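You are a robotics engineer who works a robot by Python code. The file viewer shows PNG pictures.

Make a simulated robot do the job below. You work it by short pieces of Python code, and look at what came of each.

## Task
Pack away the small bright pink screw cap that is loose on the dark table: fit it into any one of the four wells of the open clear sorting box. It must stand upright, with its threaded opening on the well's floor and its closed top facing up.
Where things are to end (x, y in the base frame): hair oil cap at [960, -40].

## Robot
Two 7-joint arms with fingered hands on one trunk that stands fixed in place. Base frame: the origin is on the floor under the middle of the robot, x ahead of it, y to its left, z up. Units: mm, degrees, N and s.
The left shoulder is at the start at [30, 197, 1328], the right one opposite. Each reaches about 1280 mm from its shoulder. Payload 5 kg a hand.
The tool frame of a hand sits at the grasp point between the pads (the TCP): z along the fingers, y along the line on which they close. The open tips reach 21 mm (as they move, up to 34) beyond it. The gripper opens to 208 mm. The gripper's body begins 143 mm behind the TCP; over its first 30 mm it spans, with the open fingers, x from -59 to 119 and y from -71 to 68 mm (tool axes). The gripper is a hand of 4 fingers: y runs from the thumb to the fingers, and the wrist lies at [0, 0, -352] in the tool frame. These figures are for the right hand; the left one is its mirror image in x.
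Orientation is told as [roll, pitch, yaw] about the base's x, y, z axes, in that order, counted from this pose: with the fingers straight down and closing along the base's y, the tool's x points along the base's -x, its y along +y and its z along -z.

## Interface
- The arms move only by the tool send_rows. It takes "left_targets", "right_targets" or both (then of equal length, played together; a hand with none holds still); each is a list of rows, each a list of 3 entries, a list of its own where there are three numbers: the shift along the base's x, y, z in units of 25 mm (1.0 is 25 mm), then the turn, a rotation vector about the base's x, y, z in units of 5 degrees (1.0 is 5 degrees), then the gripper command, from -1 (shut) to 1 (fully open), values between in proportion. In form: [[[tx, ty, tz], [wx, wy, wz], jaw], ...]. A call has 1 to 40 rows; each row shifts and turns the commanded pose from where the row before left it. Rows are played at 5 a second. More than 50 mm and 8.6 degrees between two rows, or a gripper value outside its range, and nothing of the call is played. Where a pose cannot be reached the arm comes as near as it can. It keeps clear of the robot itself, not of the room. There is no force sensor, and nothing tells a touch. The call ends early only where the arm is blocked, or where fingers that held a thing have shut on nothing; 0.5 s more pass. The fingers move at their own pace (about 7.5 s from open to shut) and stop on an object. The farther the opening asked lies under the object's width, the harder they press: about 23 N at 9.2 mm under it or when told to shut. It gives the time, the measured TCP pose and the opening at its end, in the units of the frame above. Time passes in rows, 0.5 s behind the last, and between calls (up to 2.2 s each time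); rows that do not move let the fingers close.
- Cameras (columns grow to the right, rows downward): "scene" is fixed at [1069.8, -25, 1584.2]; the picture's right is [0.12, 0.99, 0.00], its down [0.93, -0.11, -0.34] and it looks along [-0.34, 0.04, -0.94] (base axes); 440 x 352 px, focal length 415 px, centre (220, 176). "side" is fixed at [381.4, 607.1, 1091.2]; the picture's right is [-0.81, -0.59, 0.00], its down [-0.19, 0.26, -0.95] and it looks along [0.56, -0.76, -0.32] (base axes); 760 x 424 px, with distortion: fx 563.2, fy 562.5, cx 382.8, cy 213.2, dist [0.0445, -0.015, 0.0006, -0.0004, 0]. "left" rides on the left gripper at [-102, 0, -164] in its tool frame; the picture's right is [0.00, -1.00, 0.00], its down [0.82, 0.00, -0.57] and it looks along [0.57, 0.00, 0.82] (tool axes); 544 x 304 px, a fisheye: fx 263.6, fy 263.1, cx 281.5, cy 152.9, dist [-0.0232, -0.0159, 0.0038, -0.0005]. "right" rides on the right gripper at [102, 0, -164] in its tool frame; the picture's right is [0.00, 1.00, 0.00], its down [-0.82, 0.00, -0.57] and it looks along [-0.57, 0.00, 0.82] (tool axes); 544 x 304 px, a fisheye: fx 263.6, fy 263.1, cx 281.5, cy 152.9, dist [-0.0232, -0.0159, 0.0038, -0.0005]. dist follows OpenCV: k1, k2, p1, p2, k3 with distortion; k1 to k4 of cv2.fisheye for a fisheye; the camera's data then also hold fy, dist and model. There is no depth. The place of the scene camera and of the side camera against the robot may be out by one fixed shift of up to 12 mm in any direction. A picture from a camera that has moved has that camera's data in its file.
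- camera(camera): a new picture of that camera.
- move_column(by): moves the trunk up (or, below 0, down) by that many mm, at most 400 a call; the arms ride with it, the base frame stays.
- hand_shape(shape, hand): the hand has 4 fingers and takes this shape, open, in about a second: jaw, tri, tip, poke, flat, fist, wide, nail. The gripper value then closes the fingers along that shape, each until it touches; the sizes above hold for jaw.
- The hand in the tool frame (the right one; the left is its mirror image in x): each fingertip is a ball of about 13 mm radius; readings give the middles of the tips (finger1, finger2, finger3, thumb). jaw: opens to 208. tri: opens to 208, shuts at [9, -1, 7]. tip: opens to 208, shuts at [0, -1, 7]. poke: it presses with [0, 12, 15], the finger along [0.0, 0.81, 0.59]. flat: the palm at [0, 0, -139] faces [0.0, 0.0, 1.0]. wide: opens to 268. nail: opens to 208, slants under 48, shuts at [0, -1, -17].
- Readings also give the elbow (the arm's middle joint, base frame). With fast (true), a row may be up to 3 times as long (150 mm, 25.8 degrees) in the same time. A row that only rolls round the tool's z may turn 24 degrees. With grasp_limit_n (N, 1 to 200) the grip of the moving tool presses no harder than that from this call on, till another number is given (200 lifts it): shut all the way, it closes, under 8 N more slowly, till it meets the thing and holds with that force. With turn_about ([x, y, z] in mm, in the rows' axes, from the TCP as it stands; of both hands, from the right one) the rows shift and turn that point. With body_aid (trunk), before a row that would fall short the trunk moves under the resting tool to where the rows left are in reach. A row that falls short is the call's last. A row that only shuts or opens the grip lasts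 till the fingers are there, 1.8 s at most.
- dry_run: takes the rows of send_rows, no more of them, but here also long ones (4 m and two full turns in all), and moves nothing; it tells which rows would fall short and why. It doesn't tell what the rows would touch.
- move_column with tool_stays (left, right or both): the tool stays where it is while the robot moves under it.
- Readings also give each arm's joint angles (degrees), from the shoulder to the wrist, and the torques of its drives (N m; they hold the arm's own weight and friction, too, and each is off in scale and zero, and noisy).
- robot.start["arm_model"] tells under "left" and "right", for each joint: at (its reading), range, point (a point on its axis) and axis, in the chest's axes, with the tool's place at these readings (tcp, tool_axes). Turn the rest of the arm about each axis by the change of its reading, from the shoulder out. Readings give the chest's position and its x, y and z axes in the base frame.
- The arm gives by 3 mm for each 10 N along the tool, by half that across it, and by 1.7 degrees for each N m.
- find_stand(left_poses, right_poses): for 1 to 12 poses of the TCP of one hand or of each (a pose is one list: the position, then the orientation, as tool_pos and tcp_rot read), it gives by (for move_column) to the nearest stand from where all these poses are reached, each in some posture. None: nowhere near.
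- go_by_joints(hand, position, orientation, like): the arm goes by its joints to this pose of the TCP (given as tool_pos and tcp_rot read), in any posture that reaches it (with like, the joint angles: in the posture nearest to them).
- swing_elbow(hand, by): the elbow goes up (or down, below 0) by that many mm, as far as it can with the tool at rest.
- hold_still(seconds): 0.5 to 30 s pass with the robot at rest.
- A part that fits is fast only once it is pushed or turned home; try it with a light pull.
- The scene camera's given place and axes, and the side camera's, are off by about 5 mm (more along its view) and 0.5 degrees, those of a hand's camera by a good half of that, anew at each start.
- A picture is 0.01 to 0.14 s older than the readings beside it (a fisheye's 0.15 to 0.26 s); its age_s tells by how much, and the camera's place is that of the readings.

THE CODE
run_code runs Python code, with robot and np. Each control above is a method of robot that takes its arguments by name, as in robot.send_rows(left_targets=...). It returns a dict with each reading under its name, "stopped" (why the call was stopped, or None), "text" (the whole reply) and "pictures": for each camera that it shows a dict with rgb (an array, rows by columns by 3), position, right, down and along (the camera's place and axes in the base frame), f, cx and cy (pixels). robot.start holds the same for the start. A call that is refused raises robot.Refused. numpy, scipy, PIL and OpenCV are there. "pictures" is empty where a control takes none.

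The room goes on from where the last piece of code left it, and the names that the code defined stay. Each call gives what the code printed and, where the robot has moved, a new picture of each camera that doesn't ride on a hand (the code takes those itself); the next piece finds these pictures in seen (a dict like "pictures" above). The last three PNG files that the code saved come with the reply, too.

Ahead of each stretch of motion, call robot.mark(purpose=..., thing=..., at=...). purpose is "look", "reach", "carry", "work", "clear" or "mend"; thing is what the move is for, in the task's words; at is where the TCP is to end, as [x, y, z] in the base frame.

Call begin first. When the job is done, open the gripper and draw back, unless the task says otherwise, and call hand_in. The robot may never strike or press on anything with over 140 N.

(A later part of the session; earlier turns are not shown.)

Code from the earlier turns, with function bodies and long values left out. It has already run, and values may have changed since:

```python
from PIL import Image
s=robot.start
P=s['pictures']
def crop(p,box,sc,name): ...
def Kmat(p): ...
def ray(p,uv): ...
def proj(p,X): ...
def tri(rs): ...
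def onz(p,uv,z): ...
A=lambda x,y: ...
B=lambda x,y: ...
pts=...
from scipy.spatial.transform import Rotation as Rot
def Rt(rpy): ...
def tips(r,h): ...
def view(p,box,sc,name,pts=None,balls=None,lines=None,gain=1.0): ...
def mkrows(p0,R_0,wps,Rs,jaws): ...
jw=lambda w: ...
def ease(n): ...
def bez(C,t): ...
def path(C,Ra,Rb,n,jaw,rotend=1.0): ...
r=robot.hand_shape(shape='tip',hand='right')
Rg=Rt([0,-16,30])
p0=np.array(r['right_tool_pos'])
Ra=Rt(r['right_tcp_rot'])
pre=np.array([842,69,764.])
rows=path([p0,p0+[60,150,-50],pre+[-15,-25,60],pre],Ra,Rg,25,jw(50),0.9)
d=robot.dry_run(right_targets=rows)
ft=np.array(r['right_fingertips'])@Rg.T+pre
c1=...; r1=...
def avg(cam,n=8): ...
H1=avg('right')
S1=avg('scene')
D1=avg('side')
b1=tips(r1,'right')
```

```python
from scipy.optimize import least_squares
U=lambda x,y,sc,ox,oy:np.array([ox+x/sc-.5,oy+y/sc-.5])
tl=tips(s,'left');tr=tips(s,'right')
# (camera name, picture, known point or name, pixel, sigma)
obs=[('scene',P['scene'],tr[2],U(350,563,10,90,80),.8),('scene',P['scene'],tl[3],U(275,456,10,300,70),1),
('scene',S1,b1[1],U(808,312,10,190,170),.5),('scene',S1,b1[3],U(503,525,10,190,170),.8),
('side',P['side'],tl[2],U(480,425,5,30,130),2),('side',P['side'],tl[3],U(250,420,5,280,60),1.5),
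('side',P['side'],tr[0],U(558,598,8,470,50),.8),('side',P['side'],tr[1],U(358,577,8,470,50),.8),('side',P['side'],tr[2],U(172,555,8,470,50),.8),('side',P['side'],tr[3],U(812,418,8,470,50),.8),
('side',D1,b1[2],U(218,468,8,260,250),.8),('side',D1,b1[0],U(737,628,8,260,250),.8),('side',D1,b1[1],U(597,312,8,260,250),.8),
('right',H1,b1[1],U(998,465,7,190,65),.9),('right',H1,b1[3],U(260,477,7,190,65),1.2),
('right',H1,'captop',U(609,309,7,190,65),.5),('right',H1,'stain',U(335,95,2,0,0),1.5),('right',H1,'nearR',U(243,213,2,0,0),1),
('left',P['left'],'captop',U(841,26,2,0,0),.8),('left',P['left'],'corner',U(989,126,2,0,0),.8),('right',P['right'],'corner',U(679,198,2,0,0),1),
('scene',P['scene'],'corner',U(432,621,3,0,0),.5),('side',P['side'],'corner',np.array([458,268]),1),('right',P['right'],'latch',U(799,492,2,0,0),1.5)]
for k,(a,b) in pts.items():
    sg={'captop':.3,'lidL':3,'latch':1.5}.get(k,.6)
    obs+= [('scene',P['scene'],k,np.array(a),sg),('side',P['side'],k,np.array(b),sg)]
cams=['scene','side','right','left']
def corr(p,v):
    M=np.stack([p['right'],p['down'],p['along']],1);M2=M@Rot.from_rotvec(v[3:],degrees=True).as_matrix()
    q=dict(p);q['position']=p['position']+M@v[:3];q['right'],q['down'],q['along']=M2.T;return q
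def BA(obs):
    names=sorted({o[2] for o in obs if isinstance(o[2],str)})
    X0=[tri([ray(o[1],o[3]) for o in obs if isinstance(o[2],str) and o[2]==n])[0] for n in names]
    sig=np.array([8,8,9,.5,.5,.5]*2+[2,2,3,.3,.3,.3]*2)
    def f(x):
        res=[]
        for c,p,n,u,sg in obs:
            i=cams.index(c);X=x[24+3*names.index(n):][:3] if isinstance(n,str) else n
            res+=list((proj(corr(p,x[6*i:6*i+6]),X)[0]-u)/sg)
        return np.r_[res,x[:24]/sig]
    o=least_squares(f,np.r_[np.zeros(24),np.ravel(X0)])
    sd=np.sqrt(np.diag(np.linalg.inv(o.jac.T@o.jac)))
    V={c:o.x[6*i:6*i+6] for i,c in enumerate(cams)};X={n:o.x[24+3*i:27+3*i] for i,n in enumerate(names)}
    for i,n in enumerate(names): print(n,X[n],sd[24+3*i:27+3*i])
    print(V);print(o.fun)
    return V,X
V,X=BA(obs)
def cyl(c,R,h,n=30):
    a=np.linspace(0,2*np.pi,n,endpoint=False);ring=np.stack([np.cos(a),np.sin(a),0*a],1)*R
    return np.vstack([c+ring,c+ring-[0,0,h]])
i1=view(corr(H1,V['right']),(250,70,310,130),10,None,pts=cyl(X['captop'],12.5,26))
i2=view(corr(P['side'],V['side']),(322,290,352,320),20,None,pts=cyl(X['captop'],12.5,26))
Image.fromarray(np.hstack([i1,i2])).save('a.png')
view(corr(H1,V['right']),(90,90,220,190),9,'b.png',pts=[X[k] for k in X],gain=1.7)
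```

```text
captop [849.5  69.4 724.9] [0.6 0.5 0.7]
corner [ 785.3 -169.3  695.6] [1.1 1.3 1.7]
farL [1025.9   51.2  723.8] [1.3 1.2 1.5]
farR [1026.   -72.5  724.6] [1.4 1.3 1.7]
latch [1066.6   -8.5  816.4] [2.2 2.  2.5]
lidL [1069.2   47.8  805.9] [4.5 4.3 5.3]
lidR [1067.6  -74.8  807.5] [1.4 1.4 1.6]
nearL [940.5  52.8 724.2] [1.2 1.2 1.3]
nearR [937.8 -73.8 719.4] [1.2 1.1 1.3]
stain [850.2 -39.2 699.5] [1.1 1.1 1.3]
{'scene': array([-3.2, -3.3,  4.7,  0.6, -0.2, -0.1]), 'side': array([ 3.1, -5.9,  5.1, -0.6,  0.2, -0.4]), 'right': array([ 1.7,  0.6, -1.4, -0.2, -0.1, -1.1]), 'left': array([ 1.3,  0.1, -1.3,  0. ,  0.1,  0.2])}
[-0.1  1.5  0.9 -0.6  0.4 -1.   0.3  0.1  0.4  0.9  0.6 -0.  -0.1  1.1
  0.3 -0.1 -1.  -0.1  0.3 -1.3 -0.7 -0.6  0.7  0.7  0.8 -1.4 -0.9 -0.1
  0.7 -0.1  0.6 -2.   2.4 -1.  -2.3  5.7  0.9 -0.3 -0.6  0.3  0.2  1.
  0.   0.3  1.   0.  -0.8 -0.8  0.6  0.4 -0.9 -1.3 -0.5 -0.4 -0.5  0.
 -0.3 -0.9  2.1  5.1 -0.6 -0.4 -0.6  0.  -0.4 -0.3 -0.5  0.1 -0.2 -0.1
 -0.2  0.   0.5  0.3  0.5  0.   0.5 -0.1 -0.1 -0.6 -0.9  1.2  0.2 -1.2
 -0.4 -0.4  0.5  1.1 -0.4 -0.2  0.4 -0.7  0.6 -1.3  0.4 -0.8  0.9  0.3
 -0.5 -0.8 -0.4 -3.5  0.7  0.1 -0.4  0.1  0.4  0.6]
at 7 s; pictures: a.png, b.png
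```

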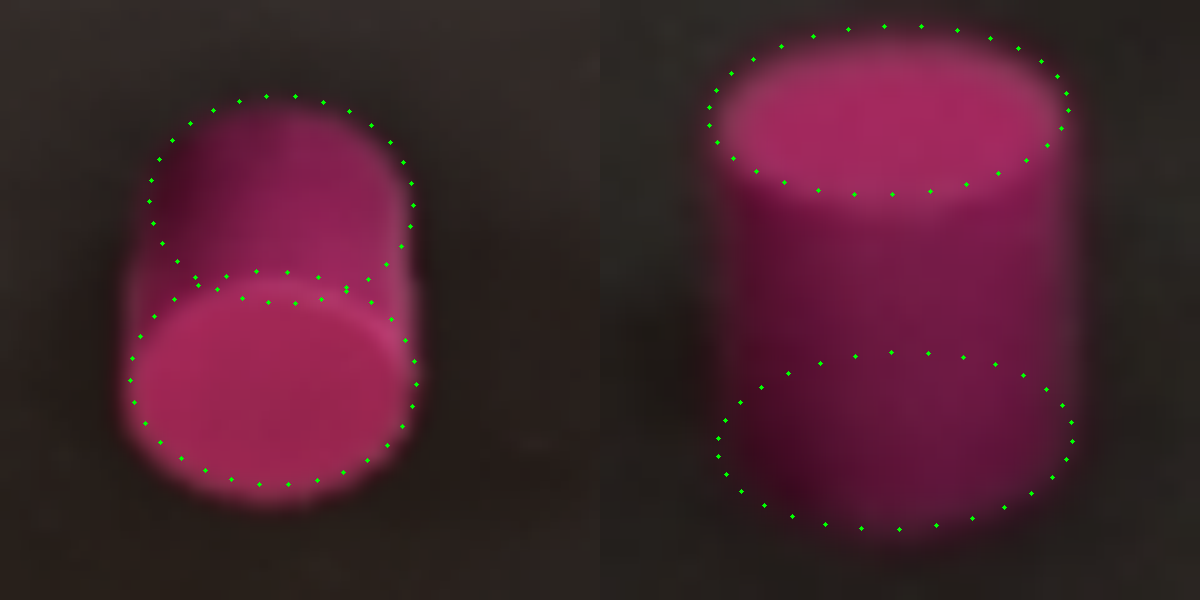

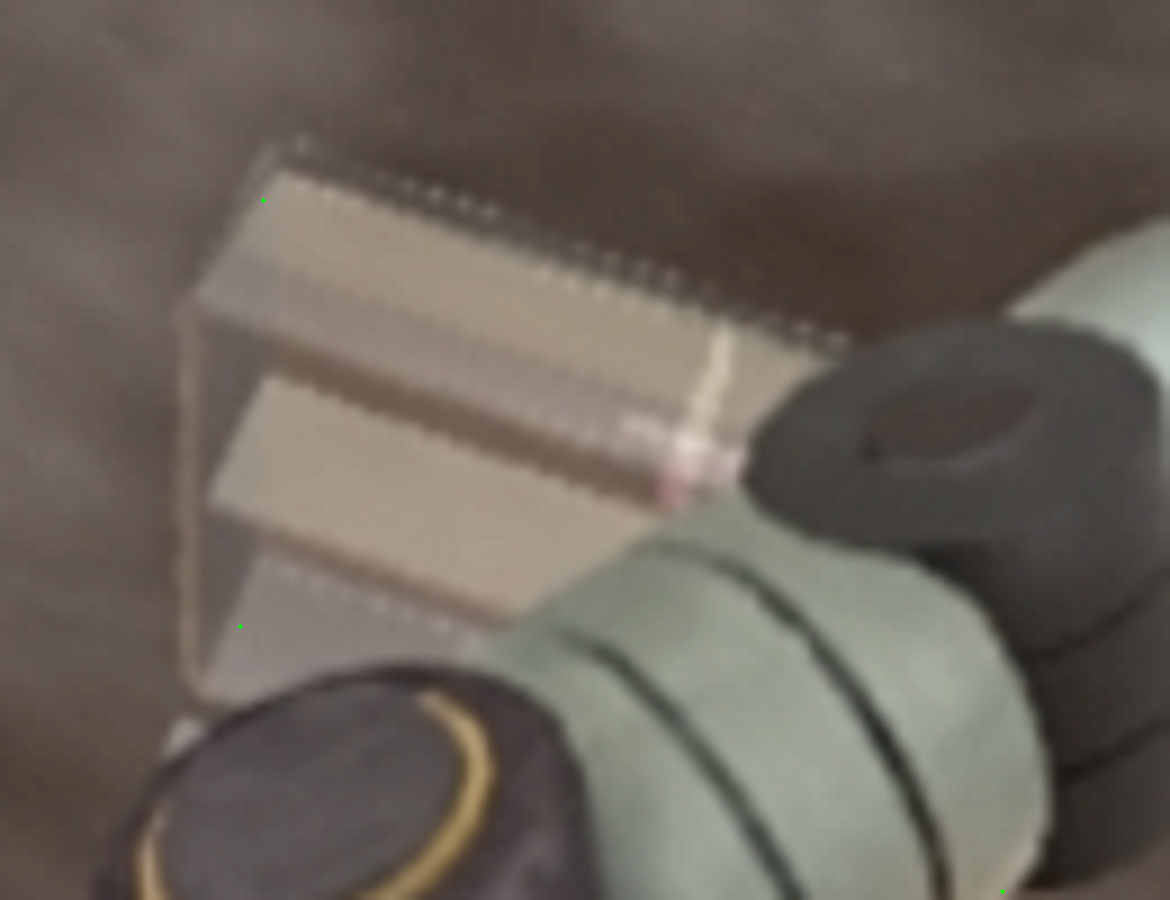

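```python
obs=[o for o in obs if not(o[0]=='right' and isinstance(o[2],str) and o[2]=='nearR')]
obs+=[('right',H1,'nearR',U(186,305,9,90,90),.8),('right',H1,'farR',U(192,690,9,90,90),.8),
('right',H1,'nearRb',U(283,132,9,90,90),1),('side',P['side'],'nearRb',np.array(B(786,527)),1)]
V,X=BA(obs)
i1=view(corr(H1,V['right']),(250,70,310,130),10,None,pts=cyl(X['captop'],12.5,26))
i2=view(corr(P['side'],V['side']),(322,290,352,320),20,None,pts=cyl(X['captop'],12.5,26))
Image.fromarray(np.hstack([i1,i2])).save('a.png')
view(corr(H1,V['right']),(90,90,220,190),9,'b.png',pts=[X[k] for k in X],gain=1.7)
view(corr(S1,V['scene']),(185,255,270,325),14,'c.png',pts=[X[k] for k in X],gain=2.7)
```

```text
captop [849.4  70.1 726.3] [0.6 0.5 0.7]
corner [ 786.1 -167.9  698.1] [1.1 1.2 1.7]
farL [1026.2   51.8  727.3] [1.3 1.2 1.5]
farR [1026.6  -72.   728.9] [1.4 1.1 1.4]
latch [1067.6   -9.3  818.7] [2.2 2.  2.5]
lidL [1069.5   48.1  809.4] [4.5 4.3 5.2]
lidR [1067.9  -74.1  811.4] [1.4 1.3 1.5]
nearL [940.9  53.4 726.9] [1.2 1.1 1.3]
nearR [940.8 -72.7 728.6] [1.2 1.1 1.2]
nearRb [941.2 -73.1 700.1] [3.1 2.1 2.6]
stain [849.6 -36.7 701.7] [1.1 1.1 1.3]
{'scene': array([-5.4, -2.2,  3.9,  0.6, -0. , -0.2]), 'side': array([ 5.7, -0.3,  5.1, -0.1,  0. , -0.1]), 'right': array([ 0.1,  0.1,  5.6, -0.1,  0.3, -0. ]), 'left': array([ 1.3,  0.2, -1.3,  0. ,  0.2,  0.2])}
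[ 0.   1.3  0.8 -0.4 -0.3 -0.8 -0.1  0.2 -0.4 -0.5  0.  -0.3 -0.4  1.1
 -0.1  0.3 -1.3  0.5  0.2 -0.4 -0.7 -0.4  0.9  0.6  1.3 -0.3  0.5 -0.7
 -1.2  1.1 -0.2 -0.  -0.  -0.   0.8 -0.2 -0.4  0.2 -0.2  1.   0.3  0.3
  1.1  0.   0.1 -0.5  0.6 -0.2  0.1  0.2 -0.5 -0.3 -0.4  0.  -0.3  0.3
  0.  -1.  -0.5 -0.3 -0.5  0.  -0.8 -0.1 -0.2 -0.4 -0.2 -0.1 -0.2  0.
  0.5  0.3  0.5  0.   0.1  0.3  0.2 -0.3  0.3  0.3  0.3 -0.1  0.8 -0.6
  0.8 -0.2 -0.1  0.4  0.4  0.5 -0.7 -0.3  0.4  1.3 -0.1 -0.3  0.7 -0.
  0.6 -0.3  0.  -0.2  0.1  0.1  1.9 -0.4  1.2 -0.1  0.7  0.1 -0.4  0.1
  0.5  0.6]
at 7 s; pictures: a.png, b.png, c.png
```

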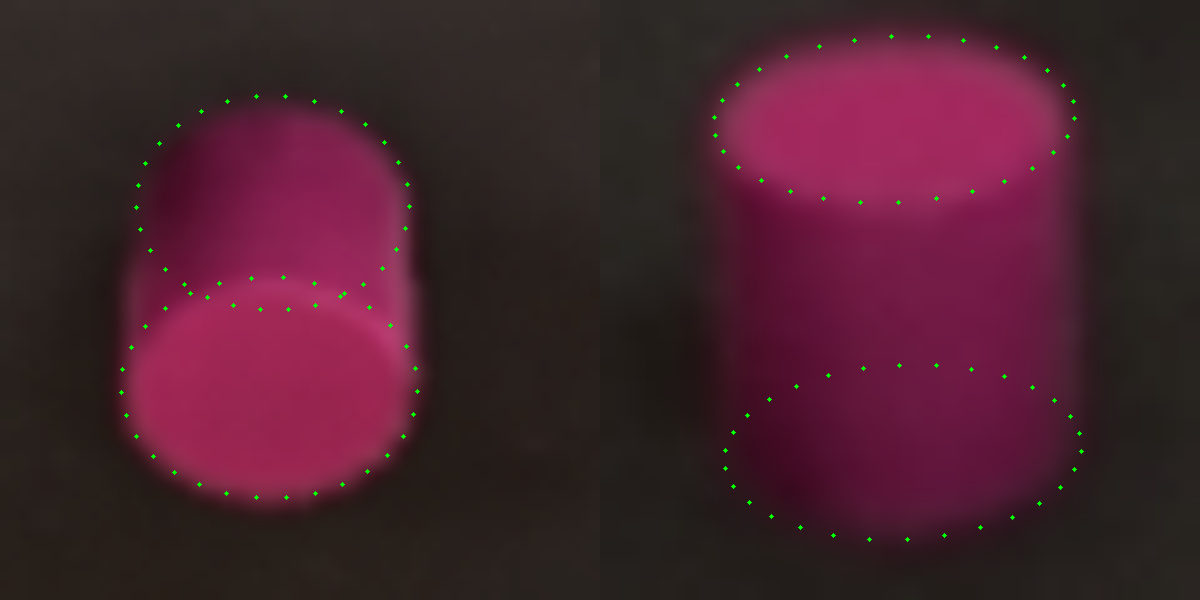

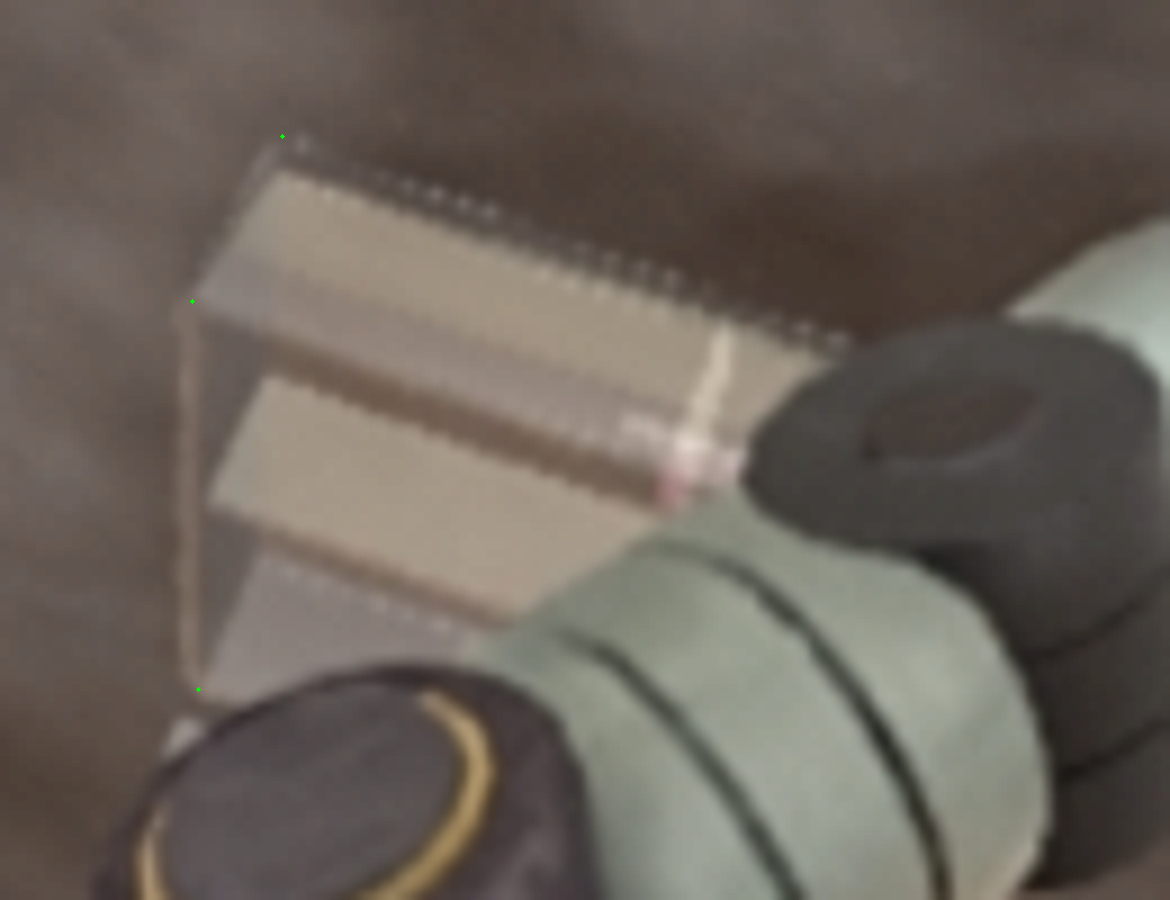

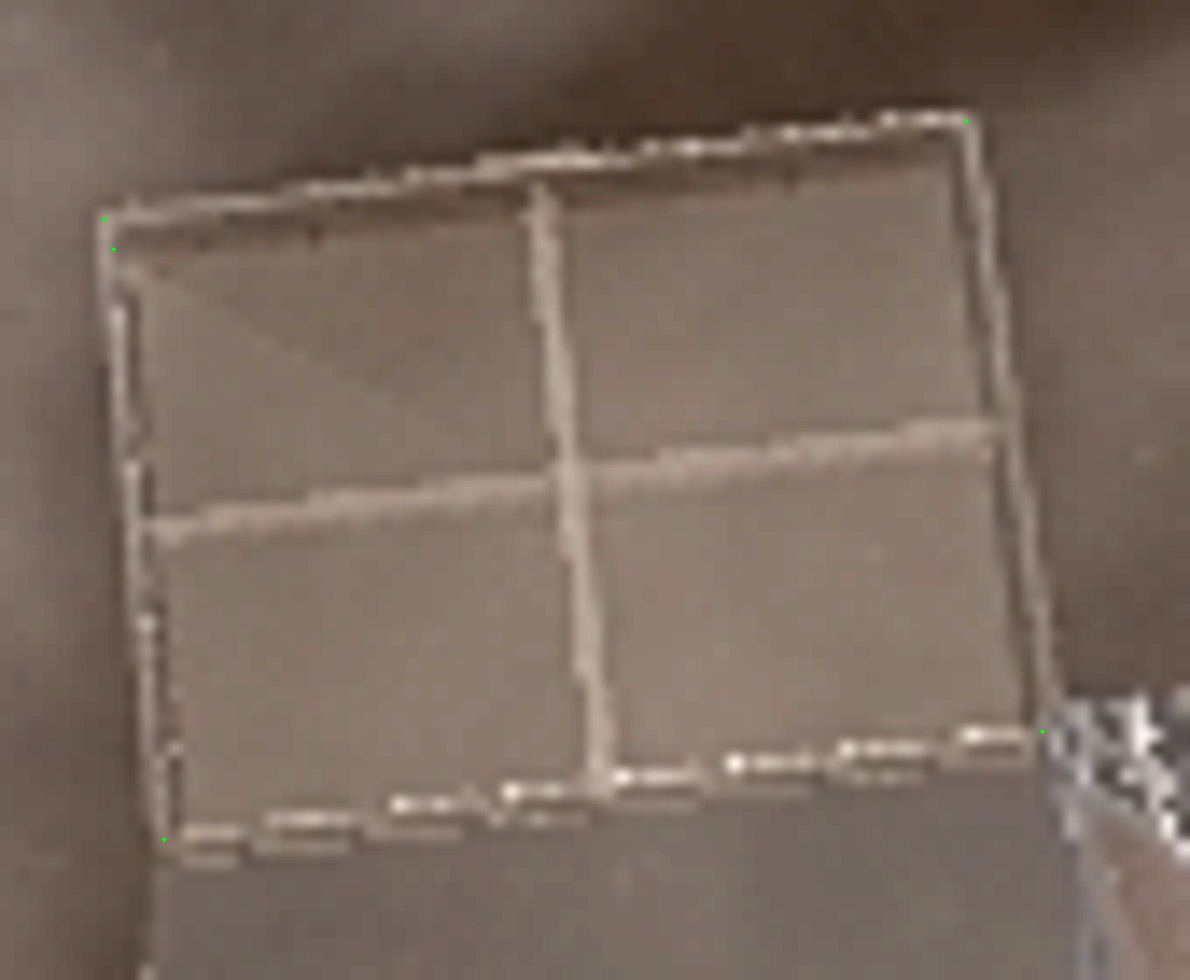

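```python
Rg2=Rt([3,-16,30])
gp=np.array([849.4,70.1,724.5])
tgt=gp-Rg2@np.array([0,-.3,7]);print(tgt)
p1=np.array(r1['right_tool_pos']);R1=Rt(r1['right_tcp_rot'])
robot.mark(purpose='reach',thing='bright pink screw cap',at=[float(v) for v in tgt.round()])
rows=path([p1,tgt+[0,0,20],tgt],R1,Rg2,8,jw(38))
r2=robot.send_rows(right_targets=rows)
def show(r): print({k:r[k] for k in ['t','stopped','right_tool_pos','right_tcp_rot','right_width','right_fingertips','right_joint torques','chest position']});print(tips(r,'right'))
show(r2)
H2=avg('right');S2=avg('scene');D2=avg('side');b2=tips(r2,'right')
C=cyl(X['captop'],12.3,26)
view(corr(H2,V['right']),(220,75,350,175),8,'a.png',balls=b2,pts=C,gain=1.5)
view(corr(S2,V['scene']),(220,190,290,250),14,'b.png',balls=b2,pts=C,gain=2)
view(corr(D2,V['side']),(300,270,380,335),12,'c.png',balls=b2,pts=C,gain=1.7)
```

```text
[847.8  69.1 731.2]
{'t': 8.9, 'stopped': None, 'right_tool_pos': [849.0, 67.4, 730.4], 'right_tcp_rot': [3.0, -16.1, 29.8], 'right_width': 37.1, 'right_fingertips': [[36.9, 162.1, -17.3], [0.1, 32.0, 9.7], [-37.4, 162.7, -17.3], [0.5, -34.5, 6.2]], 'right_joint torques': [-22.07, -52.41, 11.17, -14.57, 0.11, -1.59, 0.1], 'chest position': [7.3, 1.7, 1325.8]}
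[[732.  185.9 744.9]
 [834.7  96.6 722.7]
 [793.7 221.9 765.6]
 [867.5  38.6 722.6]]
at 9 s; pictures: scene, side, a.png, b.png, c.png
```

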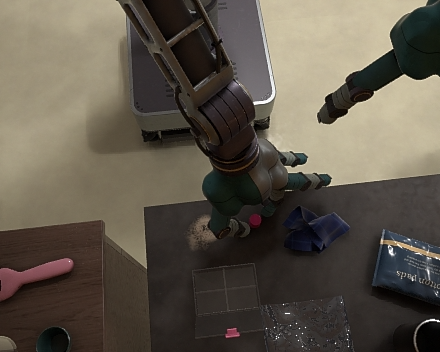

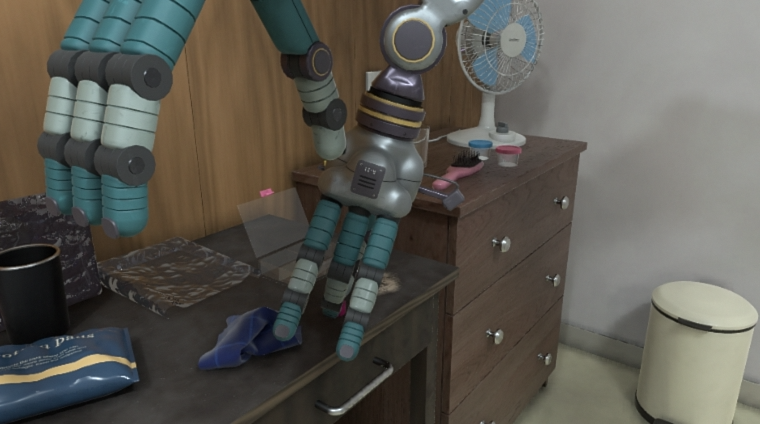

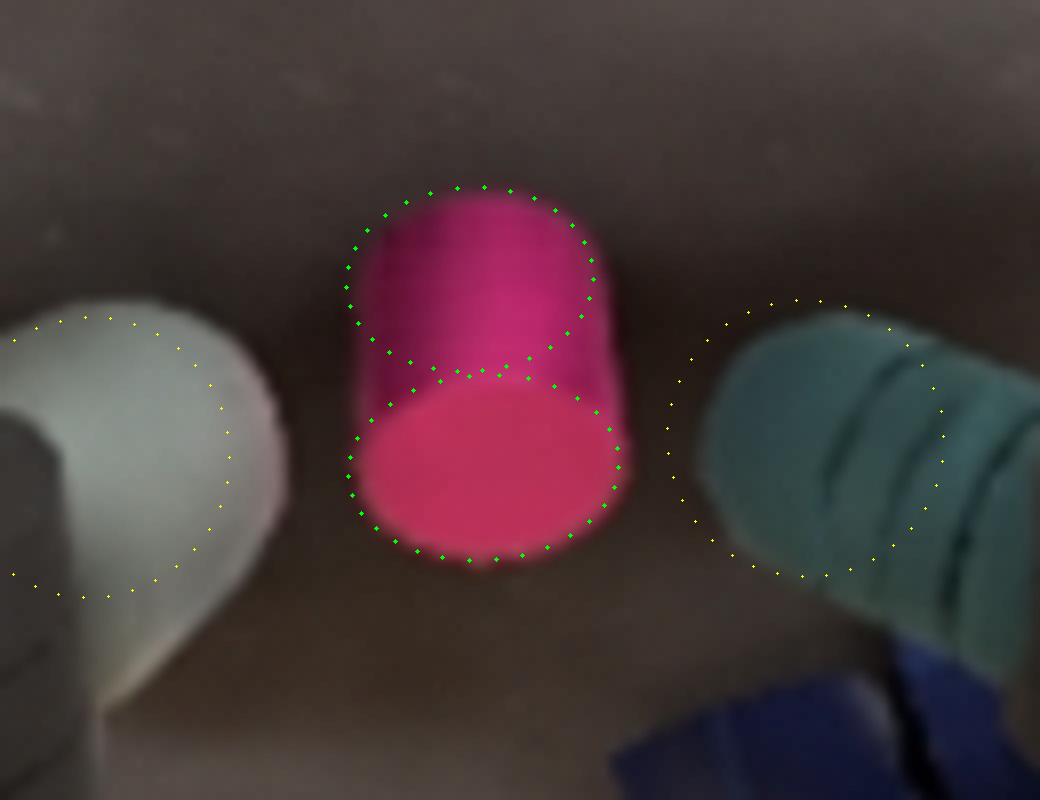

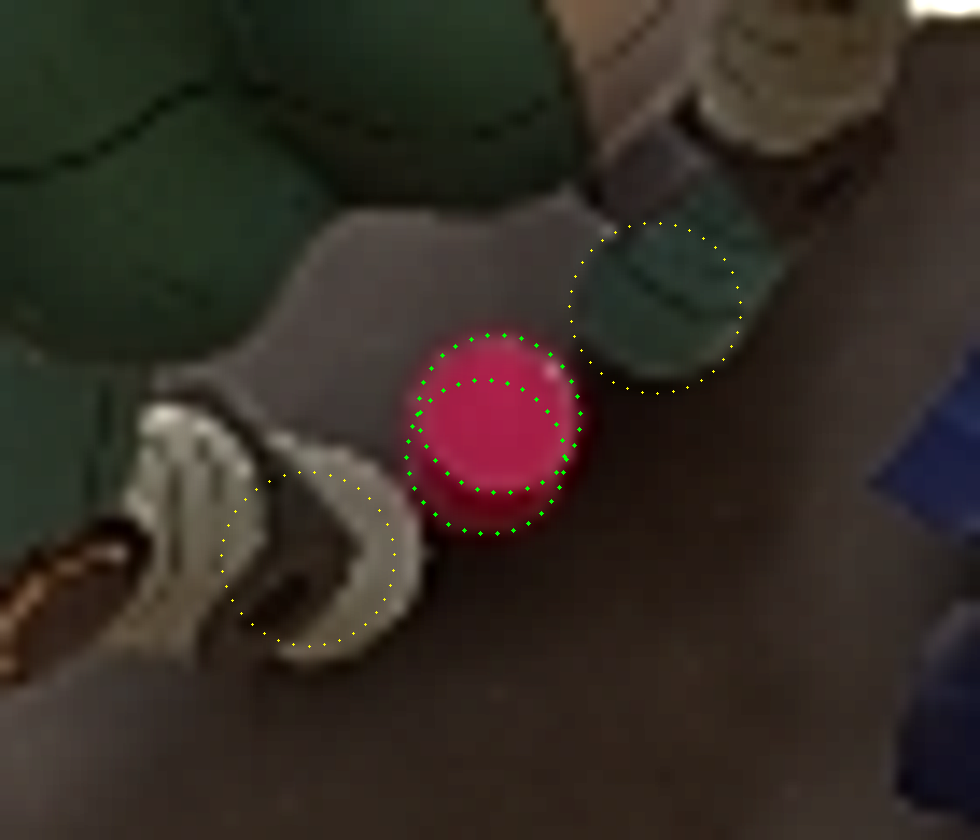

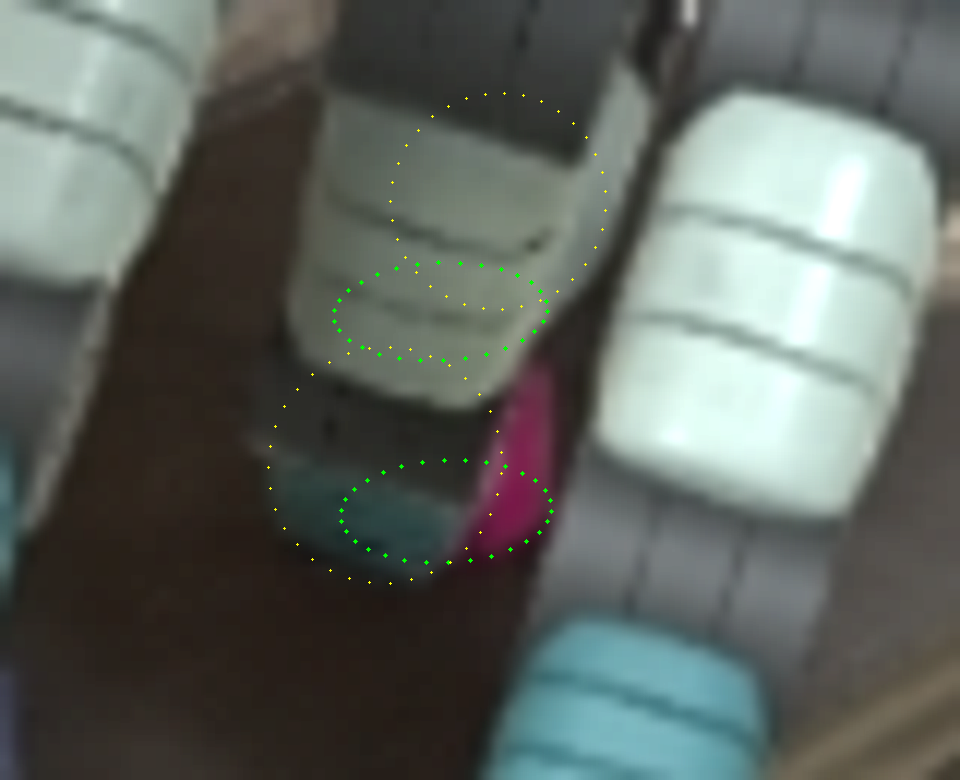

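```python
Z=[0,0,0]
r3=robot.send_rows(right_targets=[[[-.6/25,-.3/25,0],Z,-1],[Z,Z,-1]],grasp_limit_n=5)
show(r3)
H3=avg('right');S3=avg('scene');b3=tips(r3,'right')
view(corr(H3,V['right']),(220,75,350,175),8,'a.png',balls=b3,pts=C,gain=1.5)
view(corr(S3,V['scene']),(220,190,290,250),14,'b.png',balls=b3,pts=C,gain=2)
```

```text
{'t': 10.6, 'stopped': None, 'right_tool_pos': [846.4, 67.2, 729.7], 'right_tcp_rot': [2.9, -16.1, 29.7], 'right_width': 17.8, 'right_fingertips': [[38.0, 140.5, -1.3], [-0.4, 23.4, 9.4], [-37.1, 139.4, -0.5], [0.2, -23.0, 5.8]], 'right_joint torques': [-21.73, -52.93, 10.73, -14.18, 0.04, -1.59, 0.1], 'chest position': [7.3, 1.7, 1325.8]}
[[743.2 169.8 727.2]
 [836.9  89.2 721.9]
 [806.6 204.7 747.2]
 [859.1  48.4 723. ]]
at 11 s; pictures: scene, side, a.png, b.png
```

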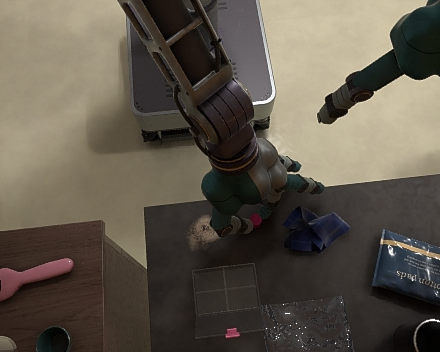

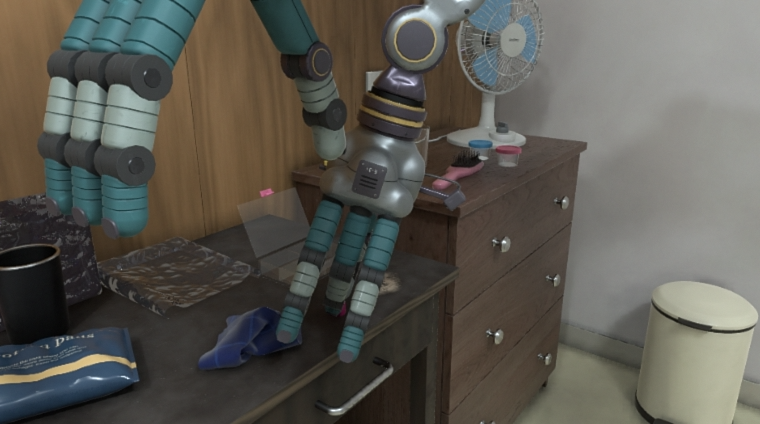

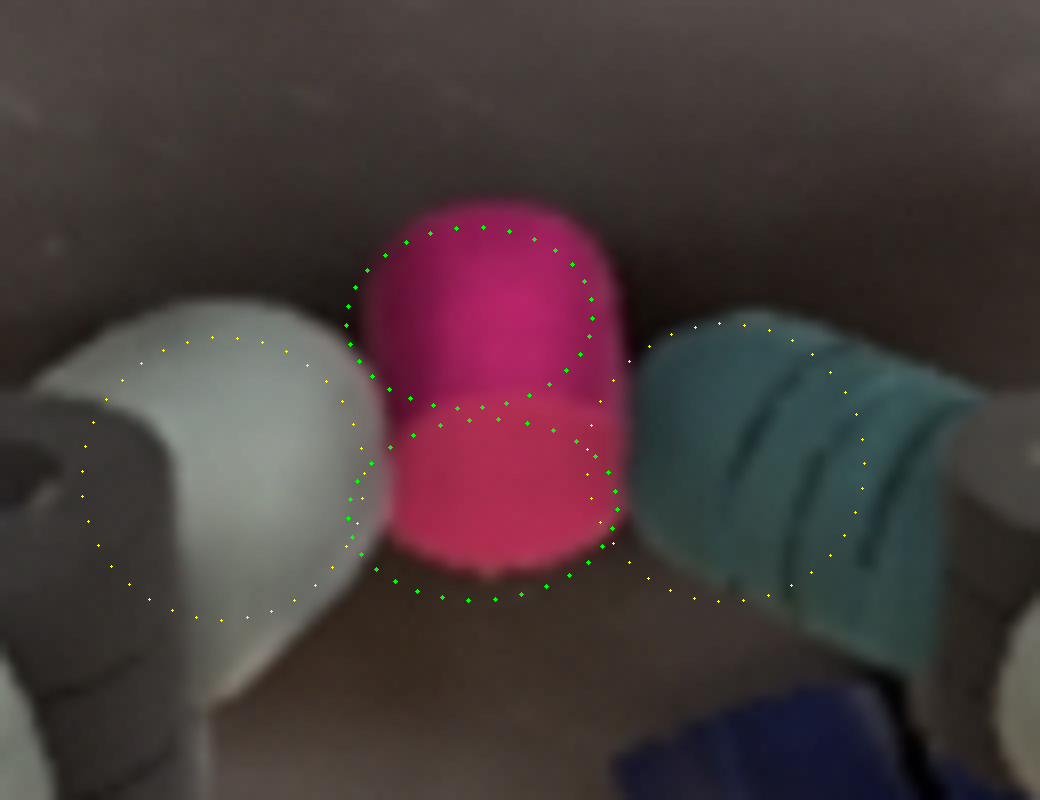

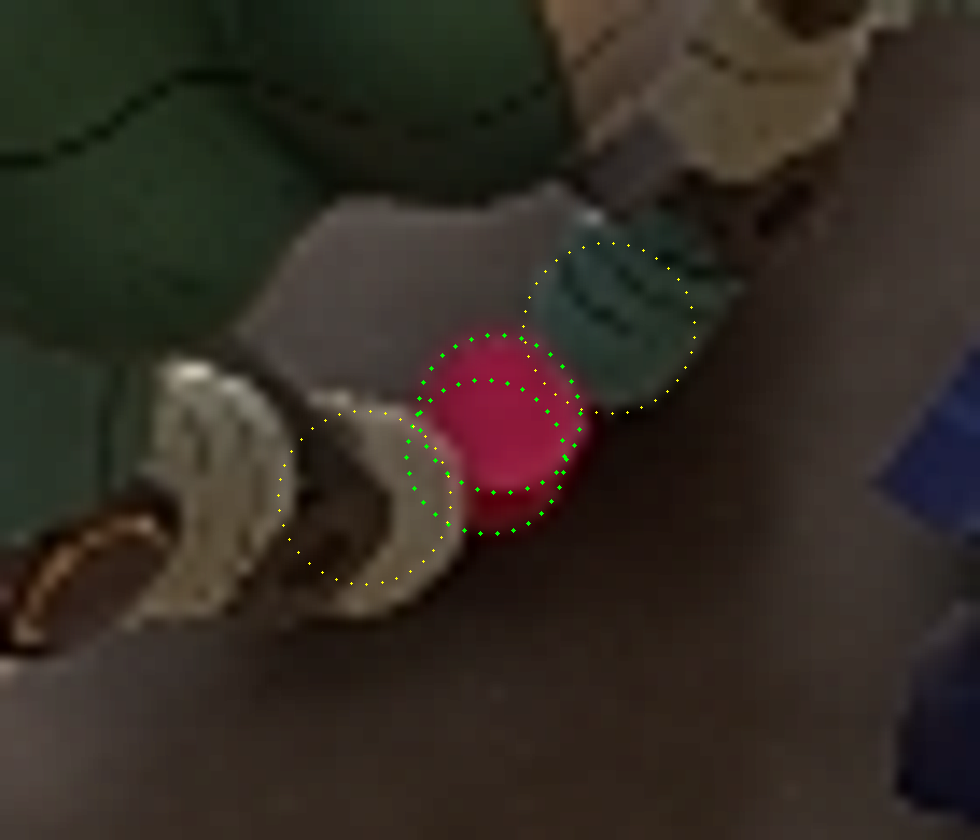

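```python
robot.mark(purpose='carry',thing='bright pink screw cap',at=[959,-43,747])
r4=robot.send_rows(right_targets=[[[0,0,d/25],Z,-1] for d in (3,6,7,4)])
show(r4)
H4=avg('right');S4=avg('scene');D4=avg('side');b4=tips(r4,'right')
C4=C+[0,0,20]
view(corr(H4,V['right']),(220,75,350,175),8,'a.png',balls=b4,pts=C4,gain=1.5)
view(corr(S4,V['scene']),(220,190,290,250),14,'b.png',balls=b4,pts=C4,gain=2)
view(corr(D4,V['side']),(300,260,380,325),12,'c.png',balls=b4,pts=C4,gain=1.7)
```

```text
{'t': 11.8, 'stopped': None, 'right_tool_pos': [847.0, 68.4, 750.0], 'right_tcp_rot': [3.0, -16.1, 29.9], 'right_width': 17.8, 'right_fingertips': [[37.6, 132.3, 3.8], [-0.4, 23.4, 9.4], [-37.3, 132.8, 3.3], [0.2, -23.0, 5.8]], 'right_joint torques': [-20.13, -51.79, 11.98, -15.26, 0.29, -1.45, 0.02], 'chest position': [7.2, 1.7, 1325.8]}
[[749.  164.7 742.6]
 [837.4  90.4 742.3]
 [811.  200.9 763.9]
 [859.8  49.6 743.2]]
at 12 s; pictures: scene, side, a.png, b.png, c.png
```

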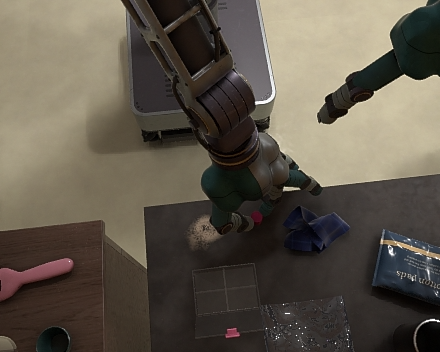

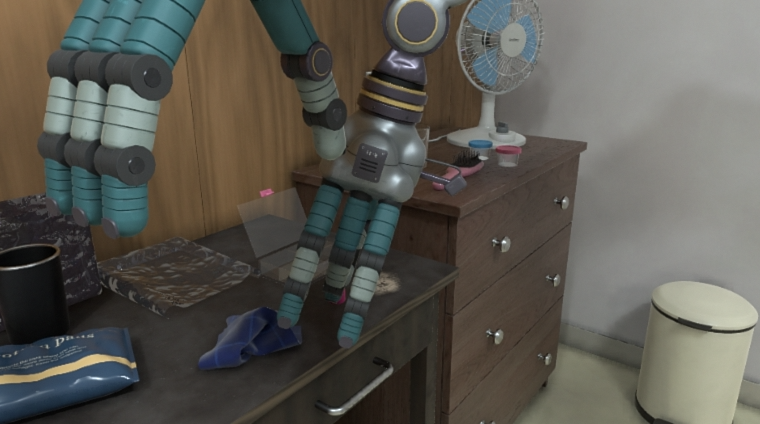

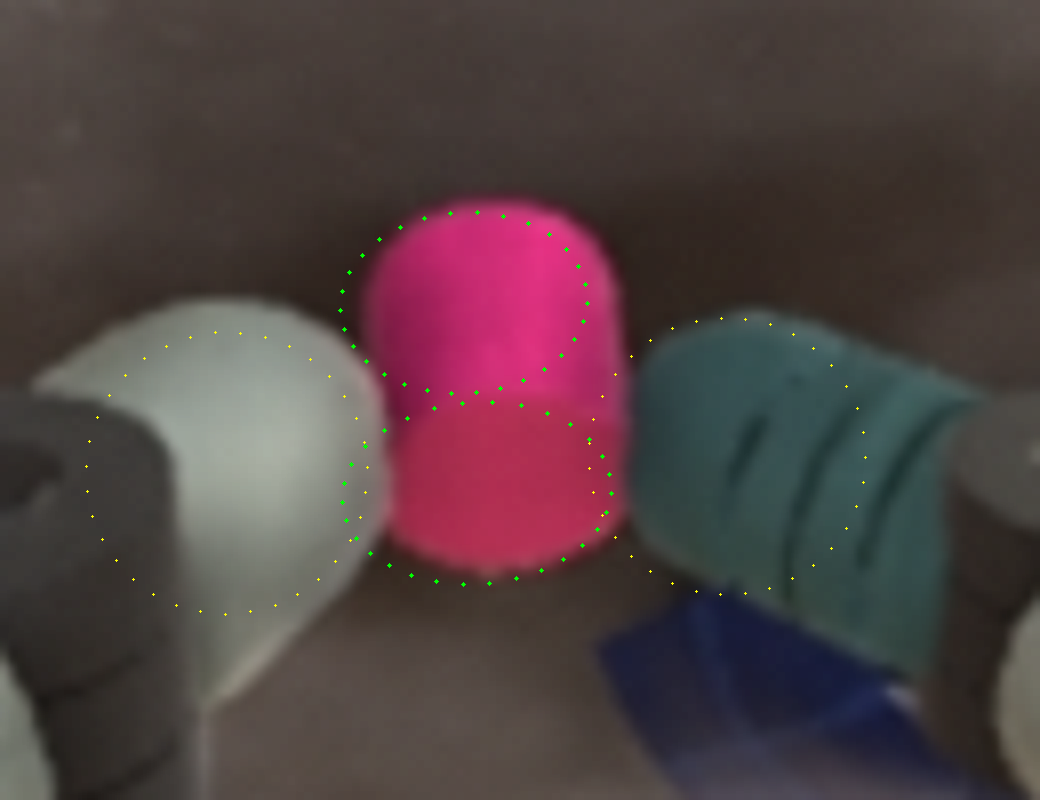

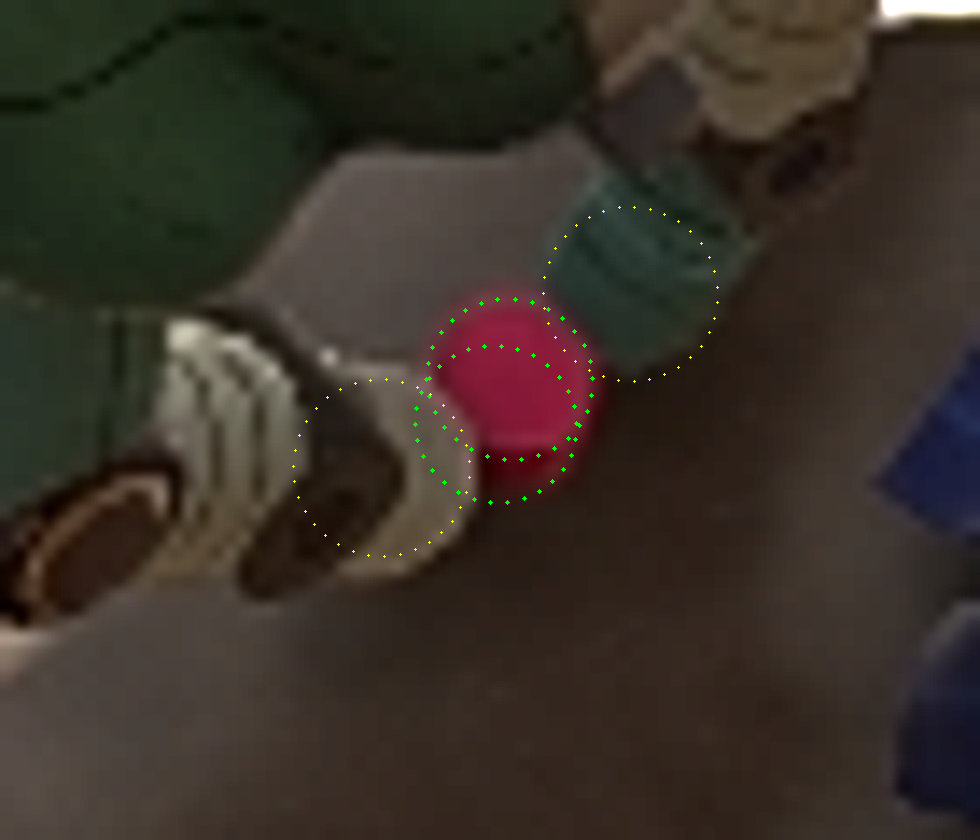

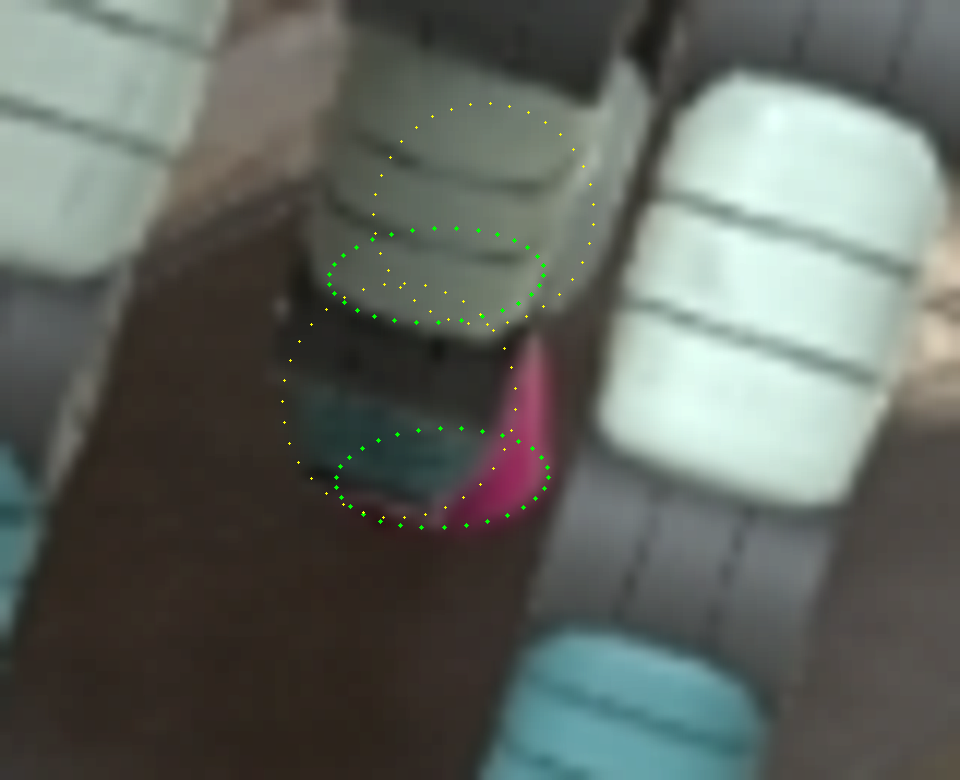

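```python
p=np.zeros(3);q=np.array([112.7,-111.1,16.])
rows=path([p,p+[5,-5,45],q+[-3,3,28],q],Rg2,Rg2,14,-1)
d=robot.dry_run(right_targets=rows);print(d['text'])
if 'every row' in d['text']:
    r5=robot.send_rows(right_targets=rows);show(r5)
    H5=avg('right');S5=avg('scene');D5=avg('side');b5=tips(r5,'right')
    C5=cyl(np.array([961.5,-39.9,762.3]),12.3,26)
    zr=728
    BL=[([940.8,-72.5,zr],[940.8,53,zr]),([983.6,-72.5,zr],[983.6,53,zr]),([1026.4,-72.5,zr],[1026.4,53,zr]),([940.8,-72.5,zr],[1026.4,-72.5,zr]),([940.8,-9.8,zr],[1026.4,-9.8,zr]),([940.8,53,zr],[1026.4,53,zr])]
    view(corr(H5,V['right']),(190,50,400,200),6,'a.png',balls=b5,pts=C5,lines=BL,gain=1.5)
    view(corr(S5,V['scene']),(175,240,270,325),11,'b.png',balls=b5,pts=C5,lines=BL,gain=2)
    view(corr(D5,V['side']),(250,205,370,300),10,'c.png',balls=b5,pts=C5,lines=BL,gain=1.7)
```

```text
every row is in reach
right fingertips at the last pose, as now bent (base frame): [[863.0, 53.0, 760.0], [951.0, -21.0, 759.0], [924.0, 89.0, 781.0], [974.0, -62.0, 759.0]]
{'t': 15.1, 'stopped': None, 'right_tool_pos': [961.5, -43.2, 767.4], 'right_tcp_rot': [3.1, -16.1, 29.9], 'right_width': 17.8, 'right_fingertips': [[37.6, 132.3, 3.8], [-0.4, 23.4, 9.4], [-37.3, 132.8, 3.3], [0.2, -23.0, 5.8]], 'right_joint torques': [-23.08, -56.8, 11.4, -15.85, 0.26, -1.52, 0.09], 'chest position': [6.7, 0.2, 1326.4]}
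[[863.4  53.  760.2]
 [951.9 -21.2 759.7]
 [925.4  89.2 781.5]
 [974.3 -62.  760.6]]
at 15 s; pictures: scene, side, a.png, b.png, c.png
```

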